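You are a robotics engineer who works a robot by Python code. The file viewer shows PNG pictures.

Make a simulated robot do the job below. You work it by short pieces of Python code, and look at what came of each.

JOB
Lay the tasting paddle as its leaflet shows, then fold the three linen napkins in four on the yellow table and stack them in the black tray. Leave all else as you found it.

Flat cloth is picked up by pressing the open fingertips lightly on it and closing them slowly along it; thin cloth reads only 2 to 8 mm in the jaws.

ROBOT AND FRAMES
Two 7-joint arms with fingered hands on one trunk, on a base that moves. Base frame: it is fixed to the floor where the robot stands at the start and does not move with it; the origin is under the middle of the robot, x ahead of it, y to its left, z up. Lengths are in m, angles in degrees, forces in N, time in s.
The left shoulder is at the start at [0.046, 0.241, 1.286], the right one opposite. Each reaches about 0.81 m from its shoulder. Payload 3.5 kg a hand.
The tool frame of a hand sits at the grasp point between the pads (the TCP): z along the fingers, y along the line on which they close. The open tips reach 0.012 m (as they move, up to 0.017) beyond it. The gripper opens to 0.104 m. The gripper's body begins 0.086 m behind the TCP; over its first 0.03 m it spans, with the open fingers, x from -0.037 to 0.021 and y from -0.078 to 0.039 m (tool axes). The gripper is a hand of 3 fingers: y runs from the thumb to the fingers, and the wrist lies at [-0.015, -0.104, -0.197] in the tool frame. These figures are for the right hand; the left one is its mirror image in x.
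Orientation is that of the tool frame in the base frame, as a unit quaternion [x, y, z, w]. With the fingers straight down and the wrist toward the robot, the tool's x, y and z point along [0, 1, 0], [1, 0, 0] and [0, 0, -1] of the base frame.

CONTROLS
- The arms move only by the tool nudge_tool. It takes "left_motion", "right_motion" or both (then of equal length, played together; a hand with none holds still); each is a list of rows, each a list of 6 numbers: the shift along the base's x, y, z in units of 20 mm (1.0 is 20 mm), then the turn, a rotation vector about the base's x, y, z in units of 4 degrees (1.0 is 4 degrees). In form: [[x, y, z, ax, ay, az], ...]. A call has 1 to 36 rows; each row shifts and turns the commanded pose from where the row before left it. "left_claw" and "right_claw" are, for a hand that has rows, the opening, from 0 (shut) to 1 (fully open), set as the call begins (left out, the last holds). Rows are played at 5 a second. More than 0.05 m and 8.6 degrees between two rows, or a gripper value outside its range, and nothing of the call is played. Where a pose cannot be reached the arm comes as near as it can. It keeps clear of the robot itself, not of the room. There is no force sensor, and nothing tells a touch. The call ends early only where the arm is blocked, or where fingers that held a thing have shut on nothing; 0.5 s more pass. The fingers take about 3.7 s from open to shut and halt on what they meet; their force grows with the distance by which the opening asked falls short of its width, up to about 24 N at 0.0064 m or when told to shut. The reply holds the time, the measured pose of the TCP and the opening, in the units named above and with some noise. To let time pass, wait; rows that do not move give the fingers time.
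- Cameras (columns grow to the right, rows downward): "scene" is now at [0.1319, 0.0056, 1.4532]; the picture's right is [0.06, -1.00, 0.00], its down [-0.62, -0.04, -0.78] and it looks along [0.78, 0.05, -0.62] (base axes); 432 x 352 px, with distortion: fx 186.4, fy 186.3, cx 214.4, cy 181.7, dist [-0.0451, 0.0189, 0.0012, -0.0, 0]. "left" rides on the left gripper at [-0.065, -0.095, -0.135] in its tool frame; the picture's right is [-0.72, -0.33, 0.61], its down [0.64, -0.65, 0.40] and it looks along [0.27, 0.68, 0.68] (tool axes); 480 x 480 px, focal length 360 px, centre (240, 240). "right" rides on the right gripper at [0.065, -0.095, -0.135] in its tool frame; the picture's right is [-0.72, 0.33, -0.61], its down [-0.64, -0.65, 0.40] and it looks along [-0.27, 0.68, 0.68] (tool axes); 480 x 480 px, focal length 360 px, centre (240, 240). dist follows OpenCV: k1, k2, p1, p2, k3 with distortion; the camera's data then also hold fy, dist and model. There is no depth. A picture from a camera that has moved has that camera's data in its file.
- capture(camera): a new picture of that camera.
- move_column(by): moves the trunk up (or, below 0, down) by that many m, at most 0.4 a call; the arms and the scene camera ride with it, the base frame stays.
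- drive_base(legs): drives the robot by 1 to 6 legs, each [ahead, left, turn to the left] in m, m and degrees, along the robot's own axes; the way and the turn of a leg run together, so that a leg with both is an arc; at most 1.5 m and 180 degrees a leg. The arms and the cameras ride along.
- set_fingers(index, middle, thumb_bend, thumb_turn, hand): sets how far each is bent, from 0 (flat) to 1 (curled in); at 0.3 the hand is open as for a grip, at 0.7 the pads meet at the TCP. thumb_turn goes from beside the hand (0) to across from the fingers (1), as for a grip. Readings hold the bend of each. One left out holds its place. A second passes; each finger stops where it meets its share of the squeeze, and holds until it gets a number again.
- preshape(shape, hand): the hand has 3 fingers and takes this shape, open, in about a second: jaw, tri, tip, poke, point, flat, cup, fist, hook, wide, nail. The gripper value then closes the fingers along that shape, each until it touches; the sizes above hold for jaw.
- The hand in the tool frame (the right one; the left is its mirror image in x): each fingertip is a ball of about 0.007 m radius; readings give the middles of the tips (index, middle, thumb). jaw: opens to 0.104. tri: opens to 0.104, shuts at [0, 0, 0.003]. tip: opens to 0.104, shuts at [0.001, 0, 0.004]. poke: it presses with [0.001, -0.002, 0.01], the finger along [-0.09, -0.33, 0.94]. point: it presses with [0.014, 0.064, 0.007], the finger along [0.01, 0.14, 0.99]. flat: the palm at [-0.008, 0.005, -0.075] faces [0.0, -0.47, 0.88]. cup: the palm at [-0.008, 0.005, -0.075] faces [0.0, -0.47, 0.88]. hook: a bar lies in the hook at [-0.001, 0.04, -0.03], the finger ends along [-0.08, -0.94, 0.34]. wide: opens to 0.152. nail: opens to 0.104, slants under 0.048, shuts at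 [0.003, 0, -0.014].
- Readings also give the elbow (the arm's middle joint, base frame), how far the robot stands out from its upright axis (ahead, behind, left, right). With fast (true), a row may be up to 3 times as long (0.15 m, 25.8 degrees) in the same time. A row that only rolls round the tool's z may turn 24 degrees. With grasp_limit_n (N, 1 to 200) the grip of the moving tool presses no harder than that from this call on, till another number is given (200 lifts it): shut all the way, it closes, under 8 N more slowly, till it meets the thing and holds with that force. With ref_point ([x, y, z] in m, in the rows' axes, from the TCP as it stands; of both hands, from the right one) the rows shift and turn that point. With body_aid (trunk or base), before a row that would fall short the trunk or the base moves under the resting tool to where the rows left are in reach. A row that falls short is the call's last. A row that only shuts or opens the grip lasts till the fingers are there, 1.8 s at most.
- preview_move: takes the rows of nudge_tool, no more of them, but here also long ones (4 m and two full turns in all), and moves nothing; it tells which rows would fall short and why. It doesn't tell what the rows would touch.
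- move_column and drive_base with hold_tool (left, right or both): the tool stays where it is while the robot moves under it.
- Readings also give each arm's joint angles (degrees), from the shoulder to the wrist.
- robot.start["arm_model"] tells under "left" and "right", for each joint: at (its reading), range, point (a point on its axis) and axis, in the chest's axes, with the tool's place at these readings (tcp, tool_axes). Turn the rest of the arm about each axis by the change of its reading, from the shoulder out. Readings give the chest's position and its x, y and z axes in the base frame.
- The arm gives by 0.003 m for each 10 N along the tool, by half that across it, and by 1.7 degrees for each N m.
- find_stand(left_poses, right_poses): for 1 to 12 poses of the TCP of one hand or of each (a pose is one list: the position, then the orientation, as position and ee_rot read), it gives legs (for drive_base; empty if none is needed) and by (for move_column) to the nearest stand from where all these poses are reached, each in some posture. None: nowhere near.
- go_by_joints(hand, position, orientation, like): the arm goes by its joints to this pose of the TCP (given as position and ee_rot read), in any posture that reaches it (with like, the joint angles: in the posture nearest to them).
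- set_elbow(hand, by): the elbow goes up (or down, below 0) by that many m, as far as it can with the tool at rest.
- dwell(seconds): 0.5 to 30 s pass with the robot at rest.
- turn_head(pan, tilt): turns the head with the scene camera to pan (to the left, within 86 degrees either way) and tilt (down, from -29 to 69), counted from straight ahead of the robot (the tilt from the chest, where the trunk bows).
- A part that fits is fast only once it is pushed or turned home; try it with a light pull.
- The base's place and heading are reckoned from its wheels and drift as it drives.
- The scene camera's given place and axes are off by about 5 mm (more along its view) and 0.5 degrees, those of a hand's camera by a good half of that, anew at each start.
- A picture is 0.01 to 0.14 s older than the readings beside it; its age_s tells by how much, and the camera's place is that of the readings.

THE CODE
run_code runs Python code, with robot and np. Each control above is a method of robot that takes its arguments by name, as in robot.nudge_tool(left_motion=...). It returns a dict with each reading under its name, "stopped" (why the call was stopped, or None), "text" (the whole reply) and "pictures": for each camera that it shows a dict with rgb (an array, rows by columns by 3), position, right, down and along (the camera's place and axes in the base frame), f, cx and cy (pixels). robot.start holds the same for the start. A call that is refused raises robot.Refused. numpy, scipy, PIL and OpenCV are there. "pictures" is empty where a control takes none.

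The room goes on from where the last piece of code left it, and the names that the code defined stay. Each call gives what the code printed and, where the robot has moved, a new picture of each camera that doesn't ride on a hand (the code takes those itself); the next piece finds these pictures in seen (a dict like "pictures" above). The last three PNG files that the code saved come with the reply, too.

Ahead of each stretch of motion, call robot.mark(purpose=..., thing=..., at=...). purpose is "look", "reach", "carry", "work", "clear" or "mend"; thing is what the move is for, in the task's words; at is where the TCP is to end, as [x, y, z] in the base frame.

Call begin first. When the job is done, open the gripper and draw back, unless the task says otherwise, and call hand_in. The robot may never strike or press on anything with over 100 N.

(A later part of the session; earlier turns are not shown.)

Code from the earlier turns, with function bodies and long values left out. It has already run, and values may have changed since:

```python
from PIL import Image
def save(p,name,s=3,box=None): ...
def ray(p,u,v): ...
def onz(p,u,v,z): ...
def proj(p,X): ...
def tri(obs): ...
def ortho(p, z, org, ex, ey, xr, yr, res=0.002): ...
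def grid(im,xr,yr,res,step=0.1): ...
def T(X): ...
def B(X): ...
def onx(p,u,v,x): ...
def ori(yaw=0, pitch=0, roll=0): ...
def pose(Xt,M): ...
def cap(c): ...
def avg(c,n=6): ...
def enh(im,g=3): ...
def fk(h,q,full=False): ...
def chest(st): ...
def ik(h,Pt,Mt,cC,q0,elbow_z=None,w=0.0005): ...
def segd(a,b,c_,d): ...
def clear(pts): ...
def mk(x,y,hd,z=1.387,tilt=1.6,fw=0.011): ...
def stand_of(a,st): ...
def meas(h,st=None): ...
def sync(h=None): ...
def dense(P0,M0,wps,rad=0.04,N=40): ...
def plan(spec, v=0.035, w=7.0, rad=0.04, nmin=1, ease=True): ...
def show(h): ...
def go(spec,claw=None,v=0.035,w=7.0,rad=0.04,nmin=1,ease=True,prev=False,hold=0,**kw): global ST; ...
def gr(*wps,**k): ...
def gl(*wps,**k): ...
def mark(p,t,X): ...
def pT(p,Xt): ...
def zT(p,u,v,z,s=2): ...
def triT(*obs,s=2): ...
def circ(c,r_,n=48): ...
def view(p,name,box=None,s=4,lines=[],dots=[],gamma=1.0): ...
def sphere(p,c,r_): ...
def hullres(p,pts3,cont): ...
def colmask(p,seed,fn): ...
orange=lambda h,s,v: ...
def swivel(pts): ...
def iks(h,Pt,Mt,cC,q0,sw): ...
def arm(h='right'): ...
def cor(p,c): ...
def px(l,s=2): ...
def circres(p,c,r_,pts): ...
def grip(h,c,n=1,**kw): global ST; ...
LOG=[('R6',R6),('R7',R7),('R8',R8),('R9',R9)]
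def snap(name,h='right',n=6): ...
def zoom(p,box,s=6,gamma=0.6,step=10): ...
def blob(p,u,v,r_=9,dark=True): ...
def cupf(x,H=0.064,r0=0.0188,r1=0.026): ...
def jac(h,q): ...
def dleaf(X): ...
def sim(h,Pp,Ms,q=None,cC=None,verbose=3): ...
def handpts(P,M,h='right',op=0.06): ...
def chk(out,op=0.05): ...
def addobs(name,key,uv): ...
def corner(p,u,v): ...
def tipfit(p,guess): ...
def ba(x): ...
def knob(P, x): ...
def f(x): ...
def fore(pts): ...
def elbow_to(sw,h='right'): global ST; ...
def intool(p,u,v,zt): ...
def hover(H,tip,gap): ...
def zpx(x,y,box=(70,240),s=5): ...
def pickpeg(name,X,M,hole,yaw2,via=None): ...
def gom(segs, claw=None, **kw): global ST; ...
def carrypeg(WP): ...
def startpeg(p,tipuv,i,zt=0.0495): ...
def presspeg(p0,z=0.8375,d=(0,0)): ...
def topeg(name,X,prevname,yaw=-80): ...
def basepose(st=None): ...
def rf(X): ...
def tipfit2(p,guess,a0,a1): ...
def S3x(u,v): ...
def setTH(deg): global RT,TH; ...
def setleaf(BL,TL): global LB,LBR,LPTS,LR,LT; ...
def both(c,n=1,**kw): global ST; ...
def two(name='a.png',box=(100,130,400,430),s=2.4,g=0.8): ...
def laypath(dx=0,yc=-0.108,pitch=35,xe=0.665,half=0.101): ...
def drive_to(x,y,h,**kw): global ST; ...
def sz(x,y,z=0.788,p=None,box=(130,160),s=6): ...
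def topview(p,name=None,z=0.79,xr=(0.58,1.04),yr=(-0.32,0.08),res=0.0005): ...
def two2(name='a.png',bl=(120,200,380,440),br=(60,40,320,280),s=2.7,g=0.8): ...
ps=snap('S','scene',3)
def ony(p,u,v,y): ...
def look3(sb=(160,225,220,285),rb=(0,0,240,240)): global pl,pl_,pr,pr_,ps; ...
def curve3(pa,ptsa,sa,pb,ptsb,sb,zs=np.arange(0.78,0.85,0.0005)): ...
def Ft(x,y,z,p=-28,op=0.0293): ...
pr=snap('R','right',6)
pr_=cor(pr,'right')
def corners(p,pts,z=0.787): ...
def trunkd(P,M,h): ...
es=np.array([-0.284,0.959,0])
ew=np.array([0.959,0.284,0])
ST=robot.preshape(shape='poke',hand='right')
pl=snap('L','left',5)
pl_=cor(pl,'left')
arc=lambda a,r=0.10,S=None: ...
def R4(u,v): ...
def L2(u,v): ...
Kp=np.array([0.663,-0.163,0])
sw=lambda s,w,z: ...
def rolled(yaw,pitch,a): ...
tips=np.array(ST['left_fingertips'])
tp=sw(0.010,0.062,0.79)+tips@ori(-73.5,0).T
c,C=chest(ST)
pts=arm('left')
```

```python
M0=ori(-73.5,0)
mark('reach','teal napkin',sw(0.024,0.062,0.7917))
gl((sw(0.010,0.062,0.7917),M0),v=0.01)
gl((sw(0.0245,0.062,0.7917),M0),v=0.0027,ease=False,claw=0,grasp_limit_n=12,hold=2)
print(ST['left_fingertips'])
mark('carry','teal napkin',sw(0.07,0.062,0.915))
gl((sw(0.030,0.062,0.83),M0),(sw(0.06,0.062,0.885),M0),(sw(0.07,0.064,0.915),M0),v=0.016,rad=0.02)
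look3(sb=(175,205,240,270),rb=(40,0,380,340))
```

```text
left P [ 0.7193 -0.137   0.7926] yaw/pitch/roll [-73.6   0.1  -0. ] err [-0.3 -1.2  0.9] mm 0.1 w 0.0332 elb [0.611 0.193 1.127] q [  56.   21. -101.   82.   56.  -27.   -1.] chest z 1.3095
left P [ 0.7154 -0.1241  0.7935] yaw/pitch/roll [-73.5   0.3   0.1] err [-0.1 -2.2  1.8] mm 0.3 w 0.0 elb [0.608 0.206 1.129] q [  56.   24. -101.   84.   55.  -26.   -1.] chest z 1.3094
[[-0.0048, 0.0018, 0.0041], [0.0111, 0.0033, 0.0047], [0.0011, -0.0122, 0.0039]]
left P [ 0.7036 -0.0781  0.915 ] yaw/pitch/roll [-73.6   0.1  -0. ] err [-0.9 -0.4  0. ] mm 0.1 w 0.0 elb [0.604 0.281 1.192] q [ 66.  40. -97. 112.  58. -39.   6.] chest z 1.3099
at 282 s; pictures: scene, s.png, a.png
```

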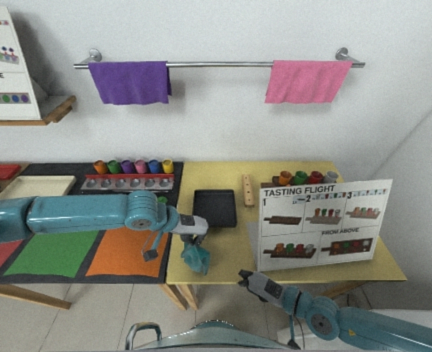

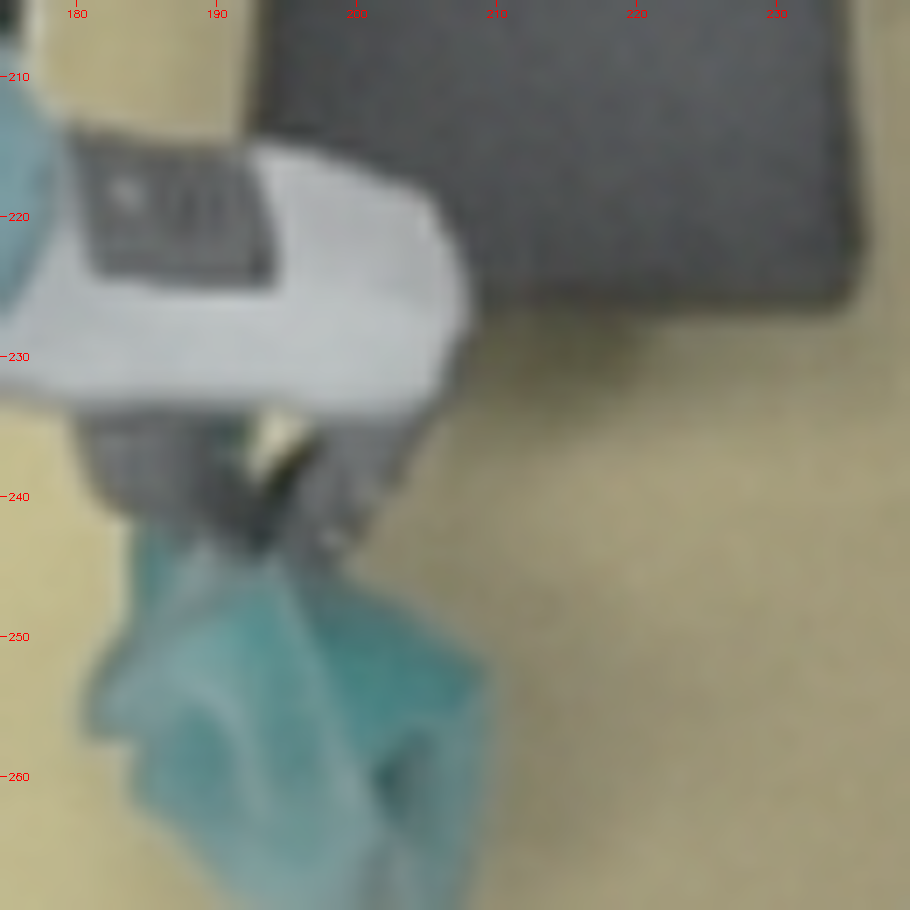

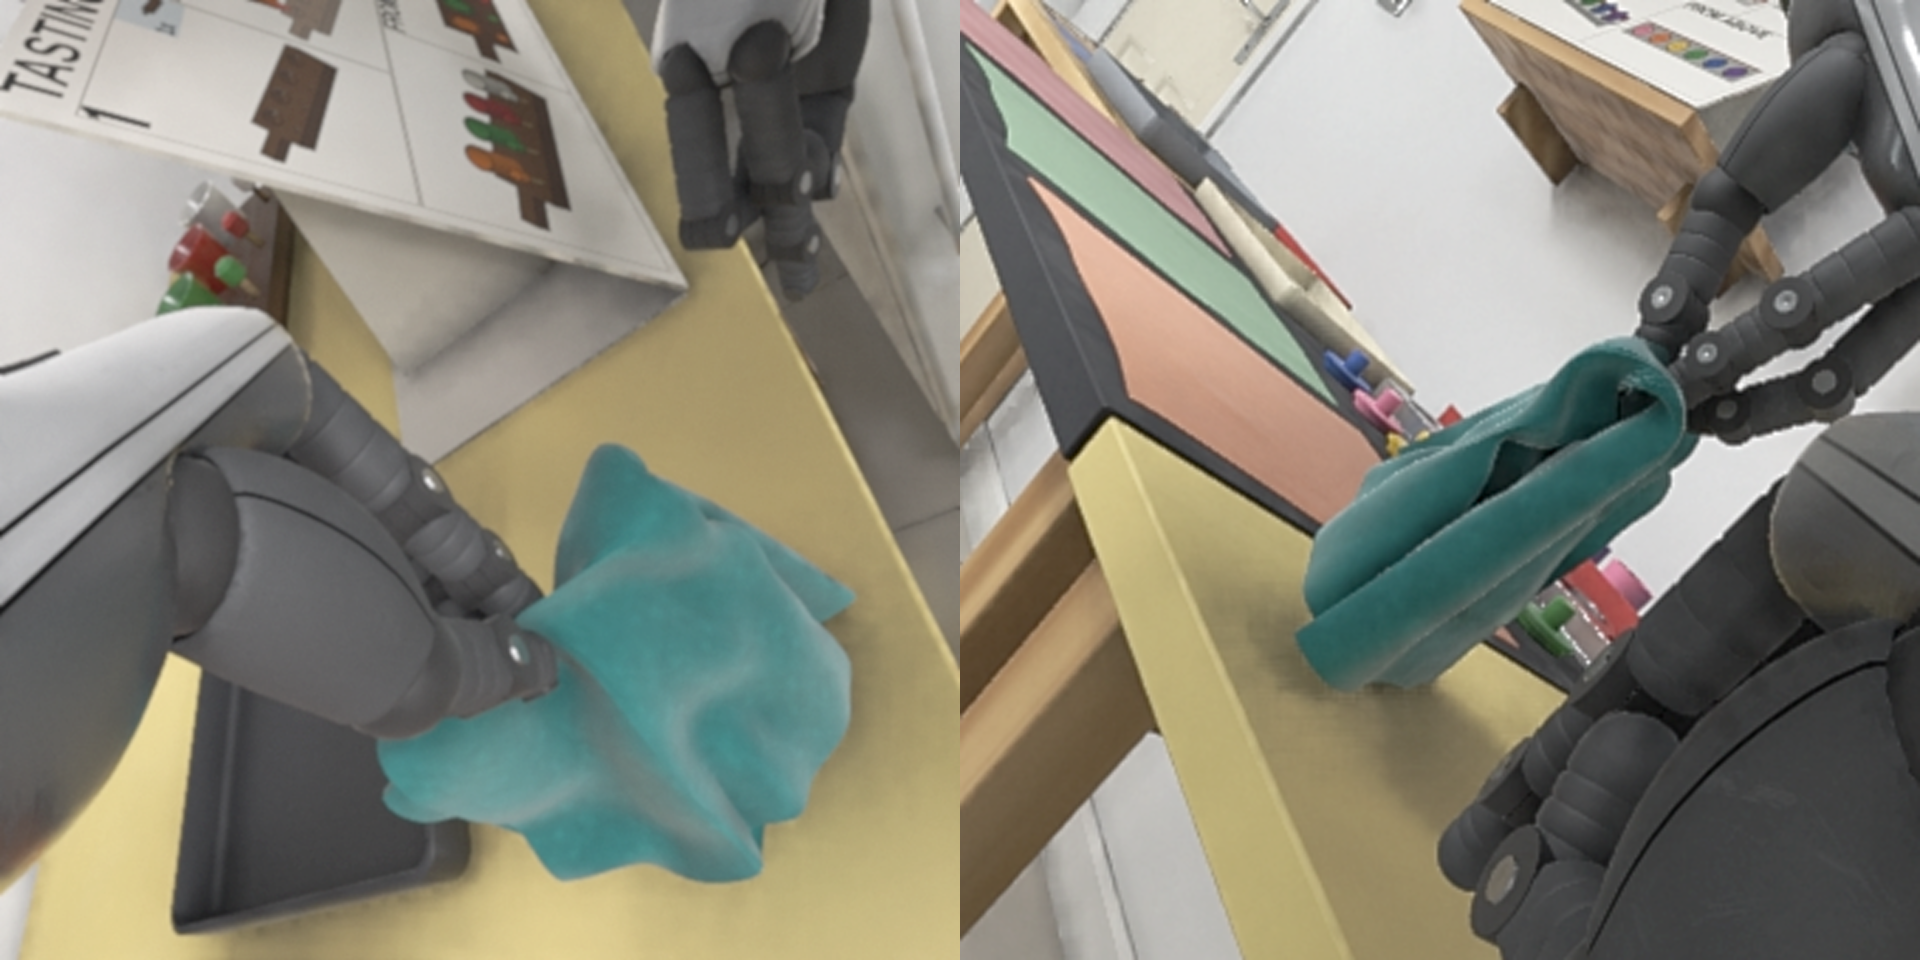

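```python
Image.fromarray(zoom(snap('S','scene',8),(170,225,225,285),15)).save('s.png')
def Rr(u,v,rb=(40,0,380,340)):
    s=960/(rb[3]-rb[1]);return ((u-960+.5)/s-.5+rb[0],(v+.5)/s-.5+rb[1])
for nm,a,b in (('spineF',(612,450),(1670,375)),('botF',(853,597),(1298,637))):
    X,e=tri([(pl_,*L2(*a)),(pr_,*Rr(*b))]);X=T(X);print(nm,X.round(4),e,((X-Kp)@es).round(4),((X-Kp)@ew).round(4))
Image.fromarray(view(pr,None,(140,100,320,270),6,gamma=0.55)).save('a.png')
```

```text
spineF [ 0.6664 -0.1084  0.9138] [0.0001, 0.0001] 0.0514 0.0188
botF [ 0.6432 -0.0983  0.7951] [0.0005, 0.0005] 0.0677 -0.0006
at 282 s; pictures: s.png, a.png
```

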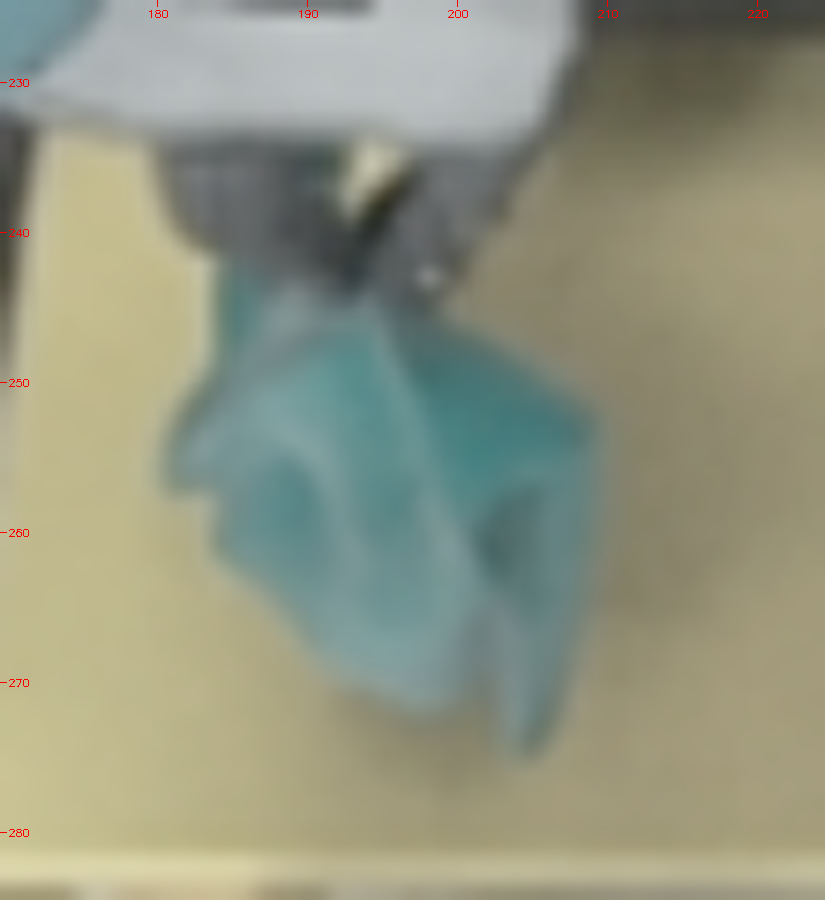

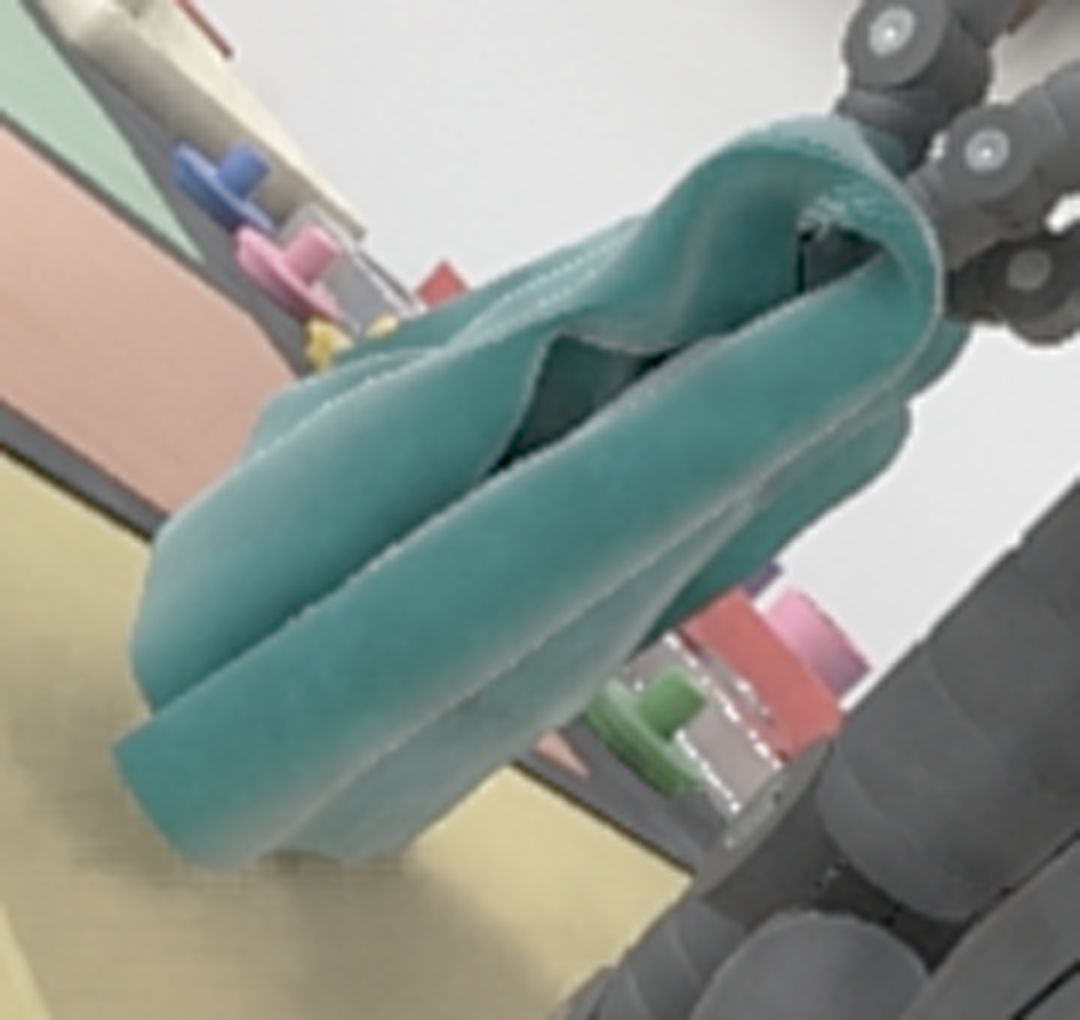

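```python
wps=[((0.74,-0.085,0.955),ori(-60,4)),((0.86,-0.12,0.96),ori(-20,14)),((0.955,-0.134,0.95),ori(0,22)),((0.966,-0.134,0.93),ori(0,22))]
o=plan({'left':wps},v=0.028,w=7,rad=0.04);q=sim('left',o['left'][1],o['left'][2])
sim('left',[np.array([0.93,-0.134,0.865]),np.array([0.866,-0.134,0.818])],[ori(0,24),ori(0,25)],q=q,verbose=1)
mark('carry','teal napkin',(0.966,-0.134,0.93))
gl(*wps,v=0.028,w=7,rad=0.04)
look3(sb=(180,170,250,240),rb=(0,0,480,480))
```

```text
0 [ 0.704 -0.078  0.915] [ 67.  40. -97. 111.  58. -39.   5.] err 0.000 sw -88 elb [0.6  0.28 1.19] leaf: fore 0.328 hand 0.197 cam 0.318
3 [ 0.749 -0.088  0.953] [ 64.  40. -89. 113.  45. -44.  26.] err 0.000 sw -82 elb [0.6  0.28 1.19] leaf: fore 0.329 hand 0.182 cam 0.292
6 [ 0.806 -0.104  0.958] [ 58.  33. -81. 108.  26. -53.  47.] err 0.000 sw -73 elb [0.6  0.25 1.16] leaf: fore 0.295 hand 0.167 cam 0.231
9 [ 0.865 -0.12   0.958] [ 54.  22. -76.  97.  10. -62.  62.] err 0.000 sw -64 elb [0.61 0.2  1.13] leaf: fore 0.243 hand 0.164 cam 0.157
12 [ 0.943 -0.132  0.951] [ 55.   7. -73.  74.  -4. -63.  74.] err 0.000 sw -58 elb [0.62 0.12 1.13] leaf: fore 0.172 hand 0.148 cam 0.075
14 [ 0.966 -0.134  0.93 ] [ 55.   2. -73.  61.  -8. -57.  78.] err 0.000 sw -58 elb [0.62 0.1  1.13] leaf: fore 0.153 hand 0.144 cam 0.068
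0 [ 0.93  -0.134  0.865] [ 47.   2. -77.  58. -20. -55.  89.] err 0.000 sw -56 elb [0.6  0.09 1.1 ] leaf: fore 0.153 hand 0.146 cam 0.074
1 [ 0.866 -0.134  0.818] [ 39.   4. -81.  64. -30. -59.  97.] err 0.000 sw -53 elb [0.56 0.1  1.07] leaf: fore 0.165 hand 0.148 cam 0.074
left P [ 0.9649 -0.135   0.9296] yaw/pitch/roll [-0.1 21.8  0. ] err [-1.1 -1.  -0.4] mm 0.3 w 0.0 elb [0.622 0.095 1.125] q [ 54.   2. -72.  61.  -8. -57.  77.] chest z 1.3095
at 285 s; pictures: scene, s.png, a.png
```

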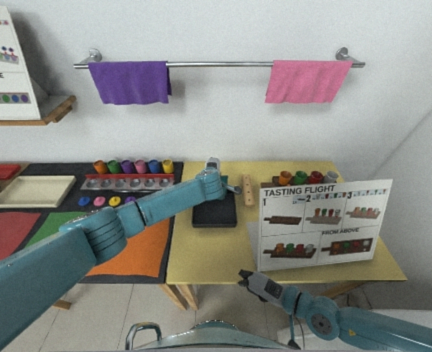

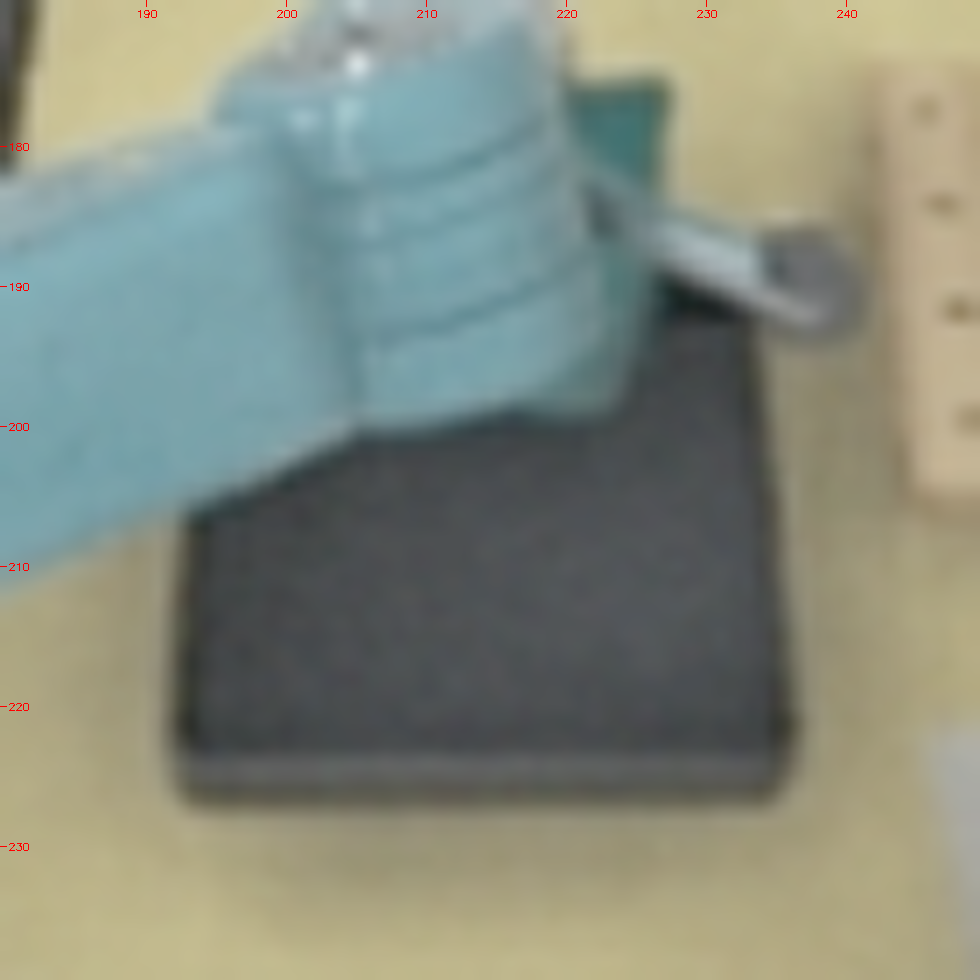

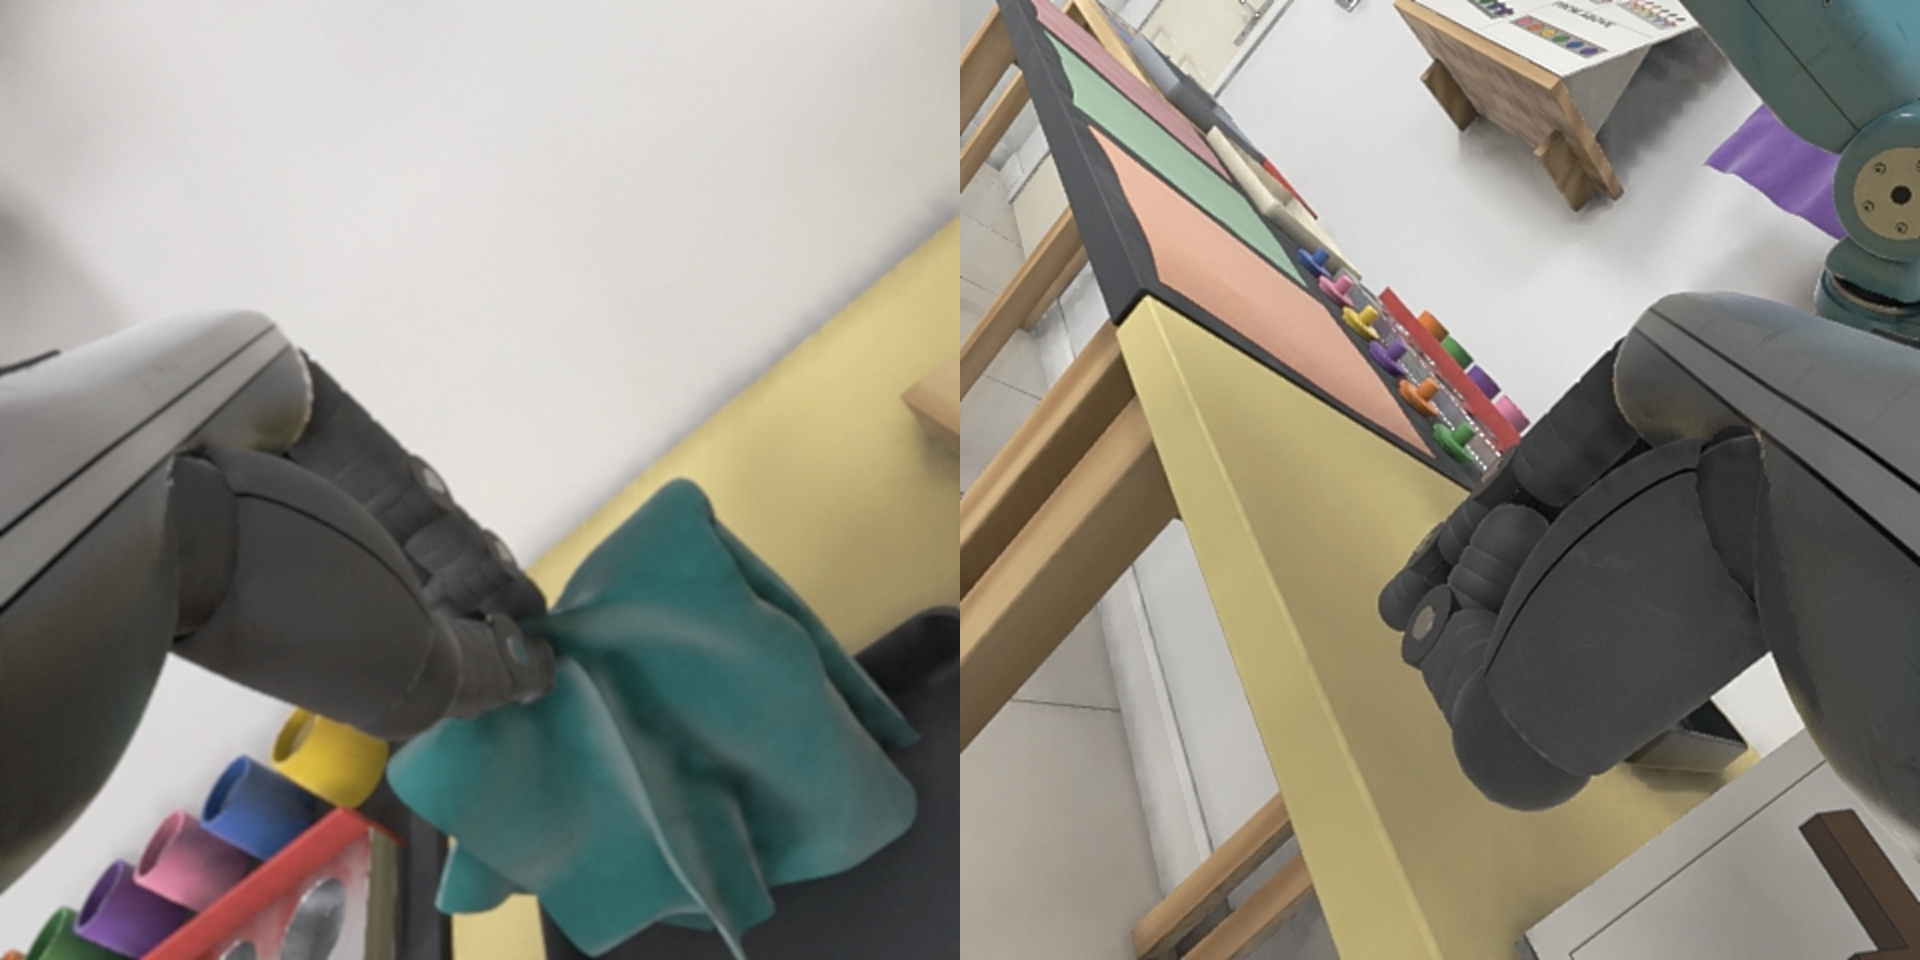

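```python
pl=snap('L','left',8);pl_=cor(pl,'left')
print(ST['left_fingertips'])
tray=np.array([[0.82,-0.042,0.81],[1.0,-0.042,0.81],[1.0,-0.22,0.81],[0.82,-0.22,0.81]])
Image.fromarray(view(pl_,None,(180,220,480,480),4.5,gamma=0.5,lines=[np.linspace(tray[1],tray[2],2),np.linspace(tray[1],tray[1]-[0.08,0,0],2)])).save('a.png')
old=[p for n,p in LOG if n=='L'][-3]
Image.fromarray(view(old,None,(180,200,480,460),4.5,gamma=0.8)).save('b.png')
```

```text
[[-0.0037, 0.0008, 0.0037], [0.0117, 0.0001, 0.0028], [0.0025, -0.0117, 0.0043]]
at 285 s; pictures: a.png, b.png
```

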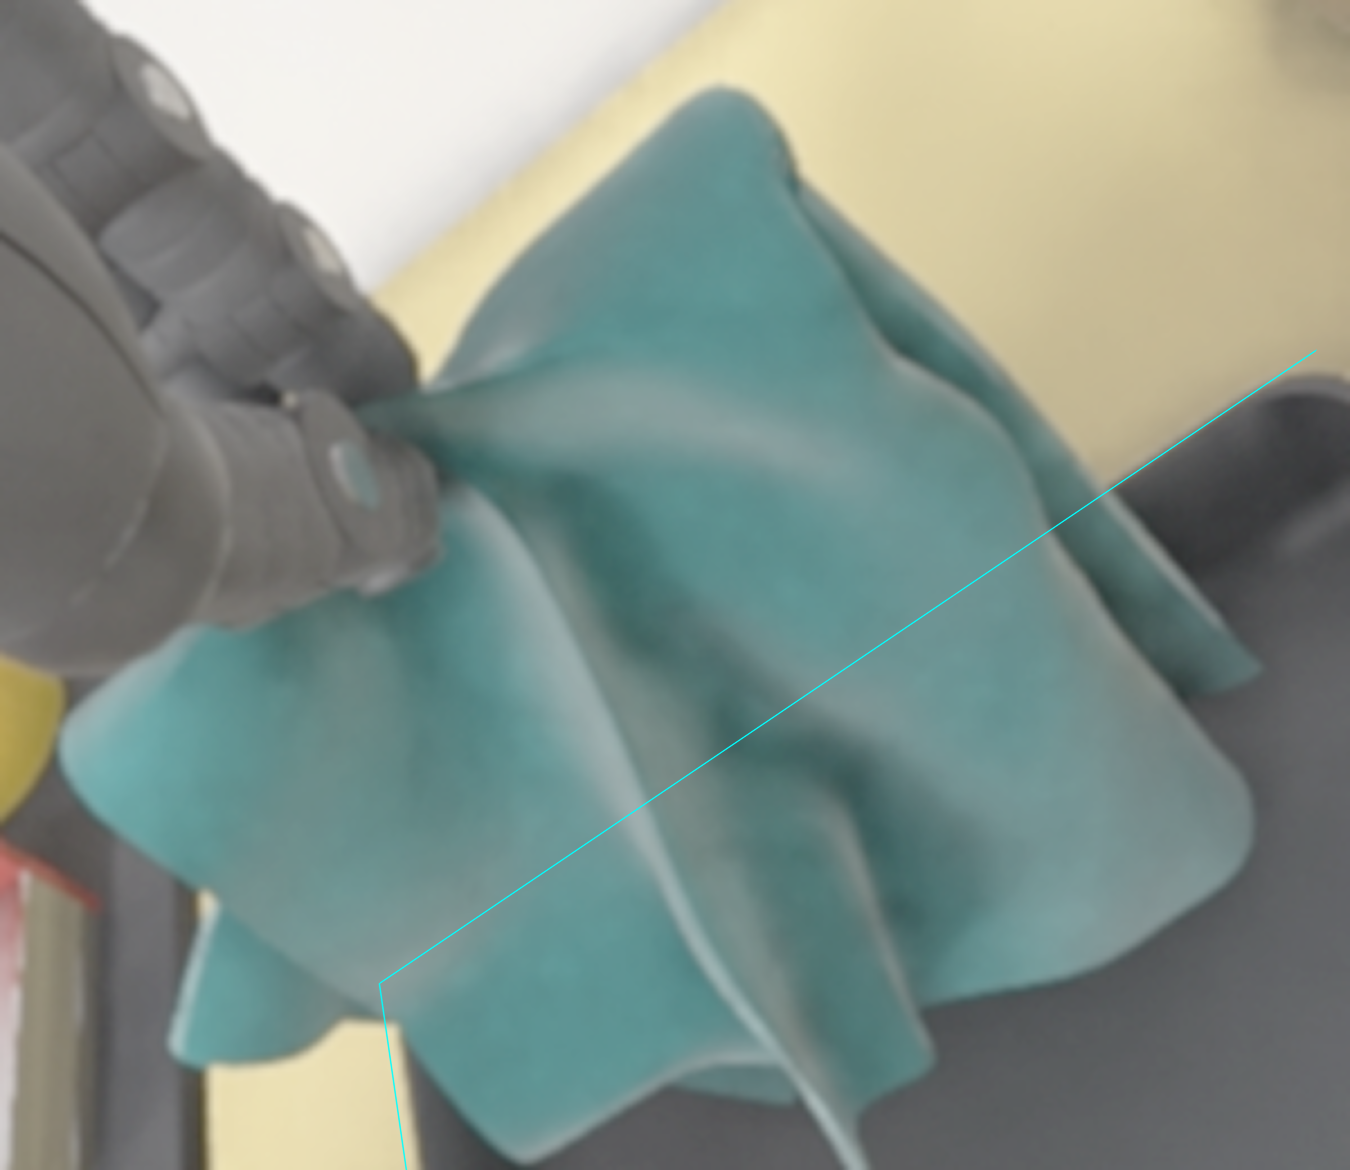

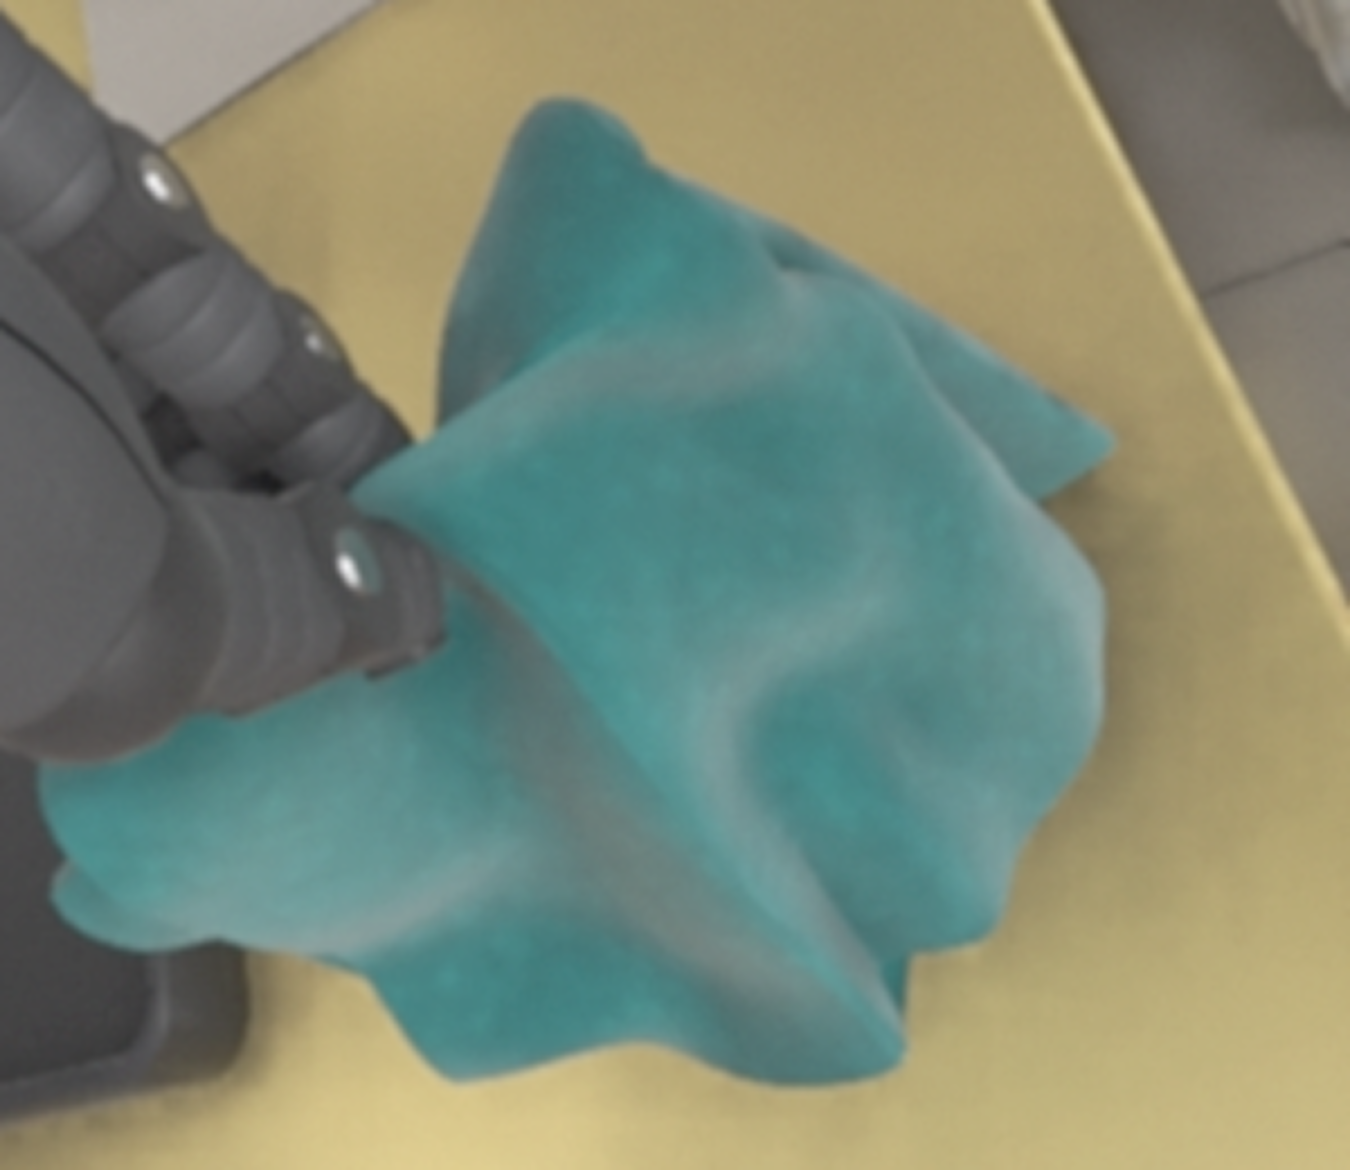

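```python
def camT(P,M,h):
    sx=1 if h=='right' else -1
    A=np.array([[-0.72,0.33*sx,-0.61*sx],[-0.64*sx,-0.65,0.40],[-0.27*sx,0.68,0.68]])
    return np.array(P)+M@np.array([0.065*sx,-0.095,-0.135]),A@M.T
def pix(P,M,h,X):
    o,A=camT(P,M,h);d=(np.atleast_2d(X)-o)@A.T;return (240+360*d[:,:2]/d[:,2:]).round()
X=np.array([[0.965,-0.135,0.93],[0.965,-0.07,0.80],[0.965,-0.2,0.80],[0.83,-0.06,0.8],[0.83,-0.2,0.8]])
for P,M in (((0.62,-0.24,0.87),ori(22,12)),((0.63,-0.24,0.88),ori(15,10)),((0.63,-0.24,0.88),ori(25,0)),((0.63,-0.25,0.88),ori(10,20))):
    print(pix(P,M,'right',X).tolist(),trunkd(np.array(P),M,'right'),dleaf(handpts(np.array(P),M,'right')))
```

```text
[[345.0, 96.0], [243.0, 128.0], [298.0, 201.0], [183.0, 122.0], [259.0, 223.0]] (np.float64(0.161), np.float64(0.176), array([ 0.483, -0.225,  0.982])) 0.0470057109484199
[[322.0, 67.0], [216.0, 103.0], [277.0, 178.0], [151.0, 105.0], [237.0, 209.0]] (np.float64(0.168), np.float64(0.182), array([ 0.5  , -0.207,  0.996])) 0.03776359723356834
[[401.0, 71.0], [286.0, 100.0], [338.0, 183.0], [217.0, 97.0], [285.0, 209.0]] (np.float64(0.187), np.float64(0.202), array([ 0.516, -0.221,  1.015])) 0.04513935684654183
[[261.0, 80.0], [160.0, 118.0], [227.0, 188.0], [97.0, 117.0], [194.0, 216.0]] (np.float64(0.156), np.float64(0.169), array([ 0.485, -0.21 ,  0.974])) 0.033248564556540086
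at 285 s; pictures: none, as the robot has not moved
```

```python
Pr=np.array([0.595,-0.295,0.90]);Mr2=ori(18,10)
print(pix(Pr,Mr2,'right',X).tolist(),trunkd(Pr,Mr2,'right'),dleaf(handpts(Pr,Mr2,'right')))
mark('look','teal napkin',Pr)
gr((Pr,Mr2),v=0.025)
pr=snap('R','right',5);pr_=cor(pr,'right')
Image.fromarray(view(pr_,None,(120,0,360,260),5,gamma=0.55)).save('a.png')
```

```text
[[299.0, 58.0], [207.0, 92.0], [261.0, 161.0], [143.0, 85.0], [217.0, 180.0]] (np.float64(0.175), np.float64(0.191), array([ 0.464, -0.269,  1.016])) 0.06243017209548806
right P [ 0.5935 -0.2952  0.8993] yaw/pitch/roll [18.  10.1 -0.1] err [-1.5 -0.2 -0.7] mm 0.1 w 0.0 elb [ 0.395 -0.616  1.132] q [  5.  60. -69. 141. -25. -63.  72.] chest z 1.3091
at 287 s; pictures: scene, a.png
```

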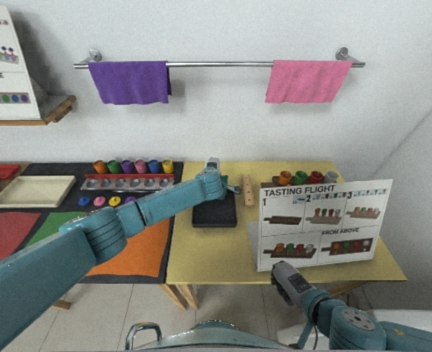

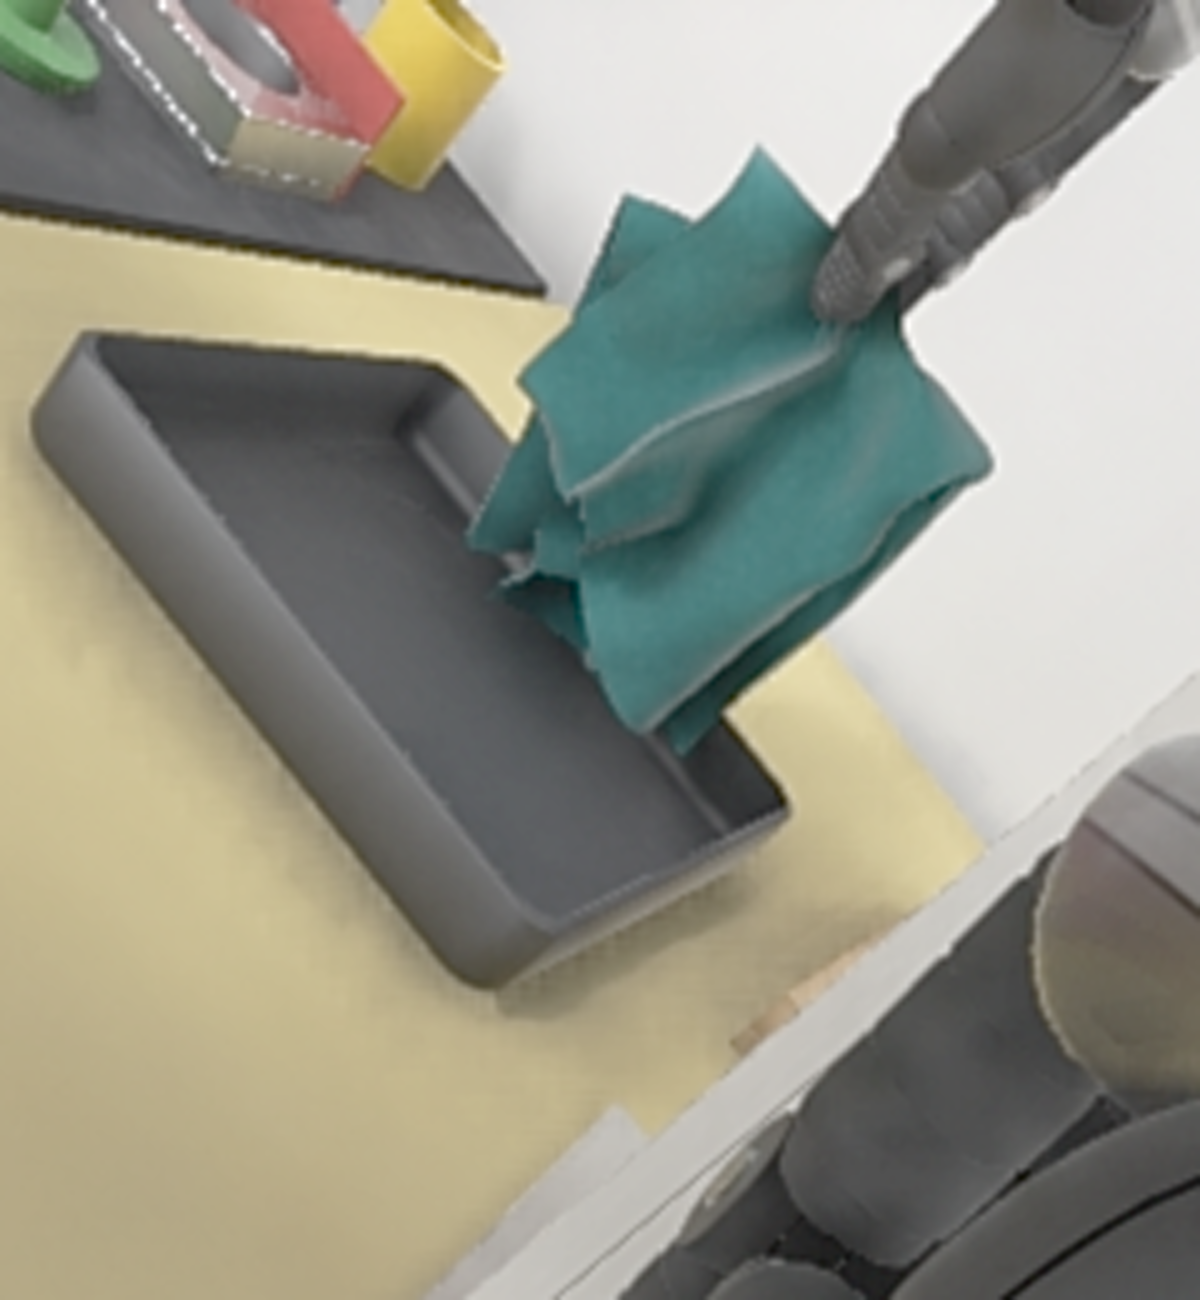

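```python
mark('mend','teal napkin',(0.722,-0.150,0.808))
wps=[((0.955,-0.13,0.98),ori(0,20)),((0.84,-0.09,0.985),ori(-35,10)),((0.735,-0.03,0.965),ori(-85,0)),((0.722,-0.022,0.93),ori(-90,0))]
gl(*wps,v=0.028,w=7,rad=0.03)
look3(sb=(150,215,220,285),rb=(0,0,300,300))
```

```text
left P [ 0.7209 -0.023   0.9299] yaw/pitch/roll [-89.9  -0.1  -0.2] err [-1.1 -1.  -0.1] mm 0.2 w 0.0 elb [0.59  0.307 1.205] q [ 67.  46. -91. 105.  90. -45. -39.] chest z 1.3089
at 292 s; pictures: scene, s.png, a.png
```

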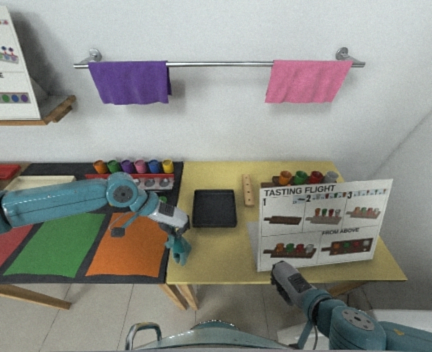

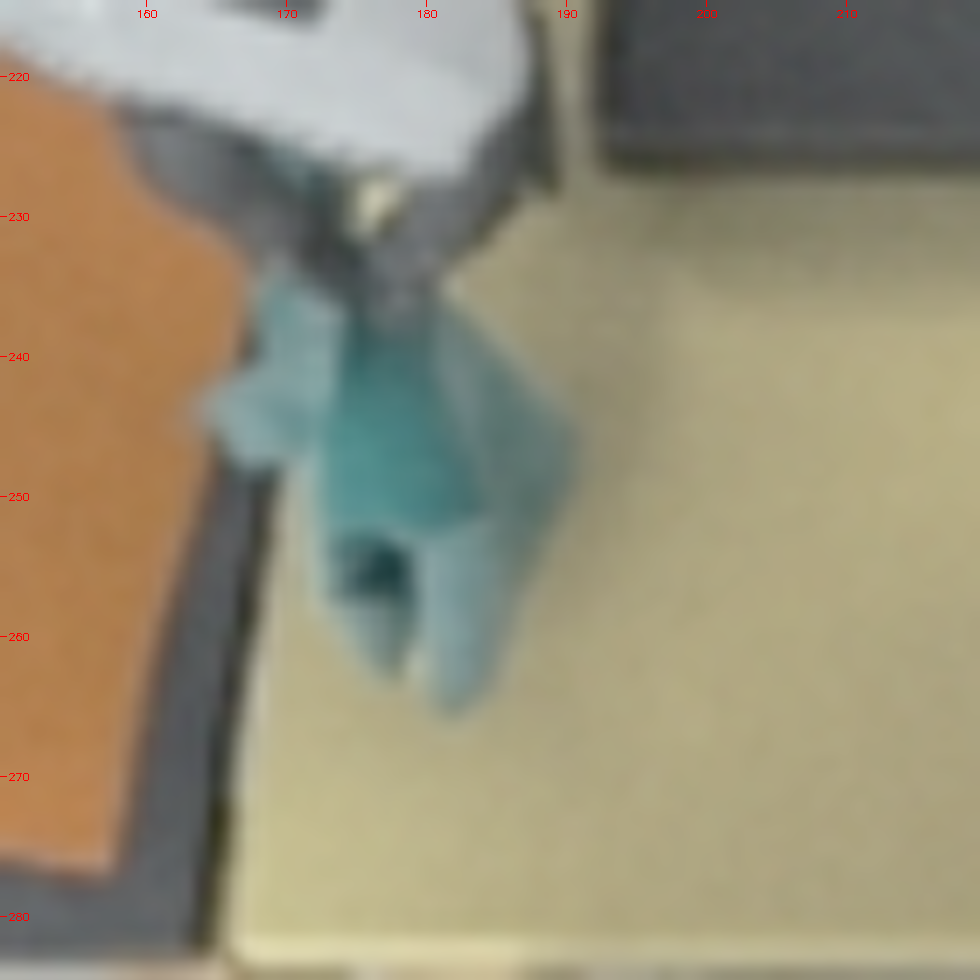

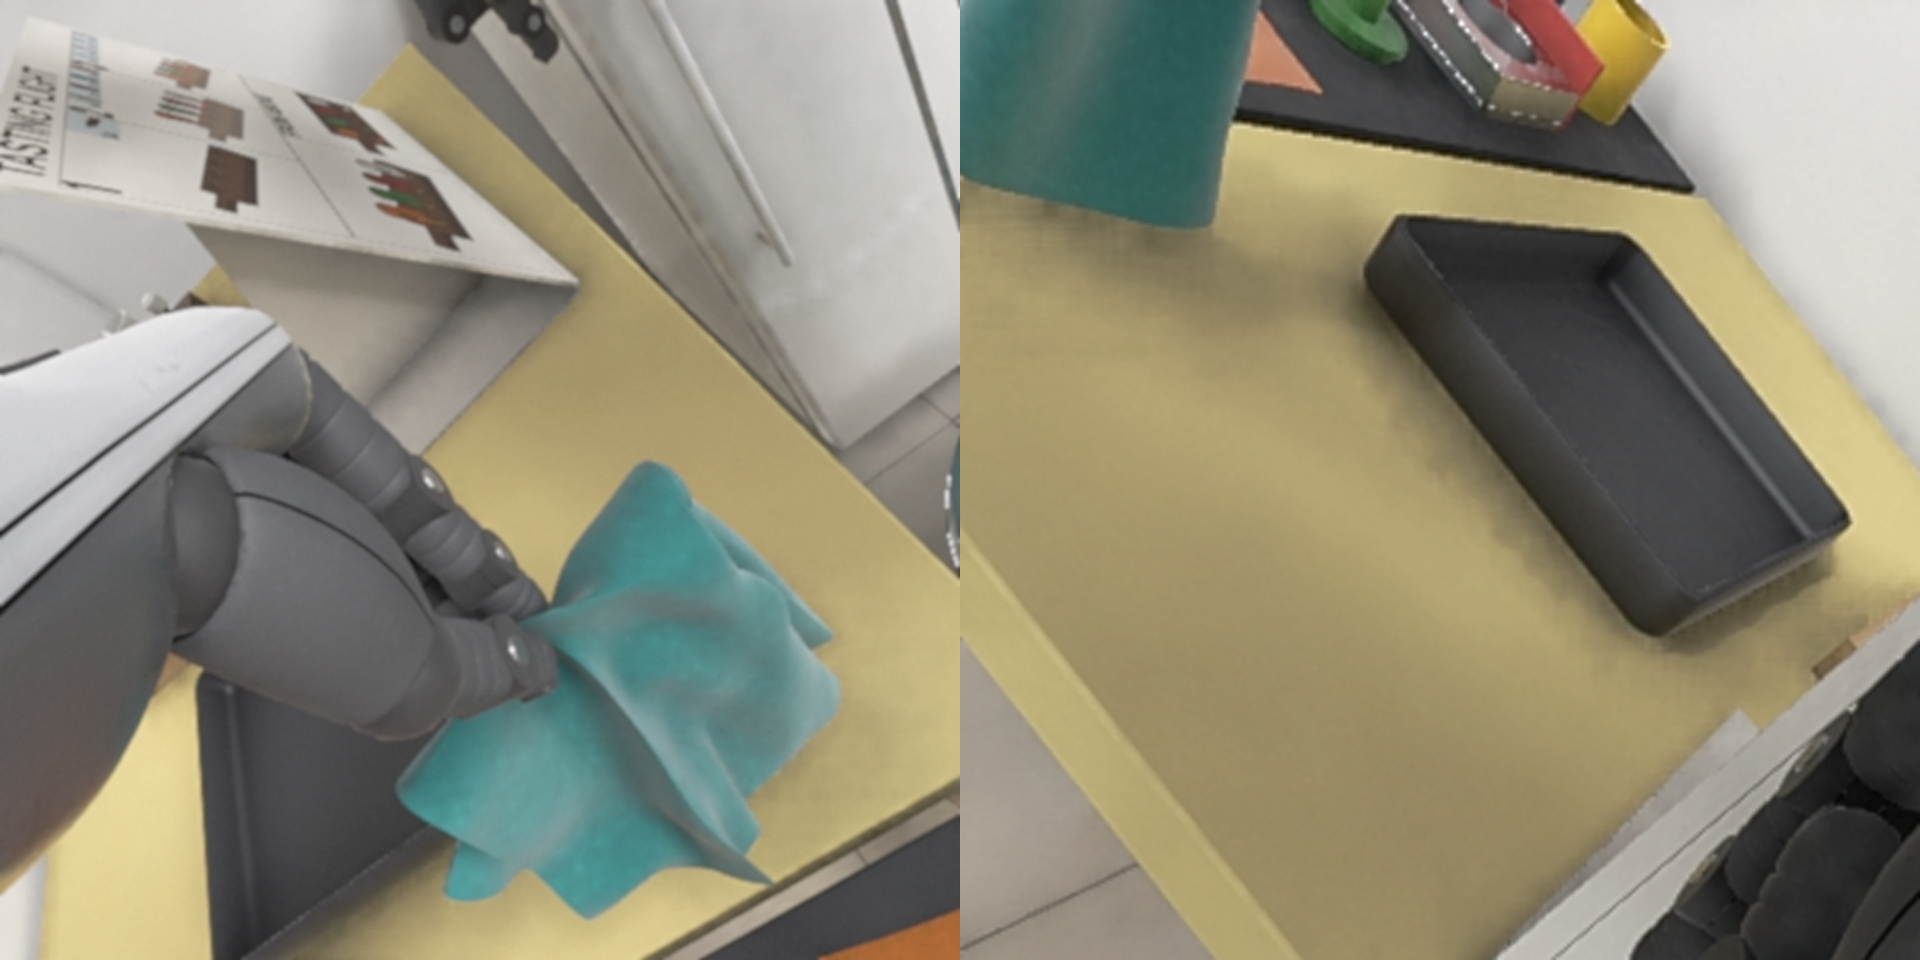

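```python
mark('mend','teal napkin',(0.718,-0.168,0.803))
gl(((0.720,-0.036,0.903),ori(-90,-3)),((0.718,-0.078,0.858),ori(-90,-10)),((0.718,-0.128,0.820),ori(-90,-17)),((0.718,-0.168,0.803),ori(-90,-20)),v=0.015,rad=0.03)
look3(sb=(180,215,250,285),rb=(0,0,300,300))
```

```text
left P [ 0.717  -0.169   0.8029] yaw/pitch/roll [-90.1 -20.1   0.1] err [-1.  -1.  -0.1] mm 0.2 w 0.0 elb [0.634 0.096 1.14 ] q [  61.    3. -100.   67.   69.  -52.  -20.] chest z 1.3094
at 296 s; pictures: scene, s.png, a.png
```

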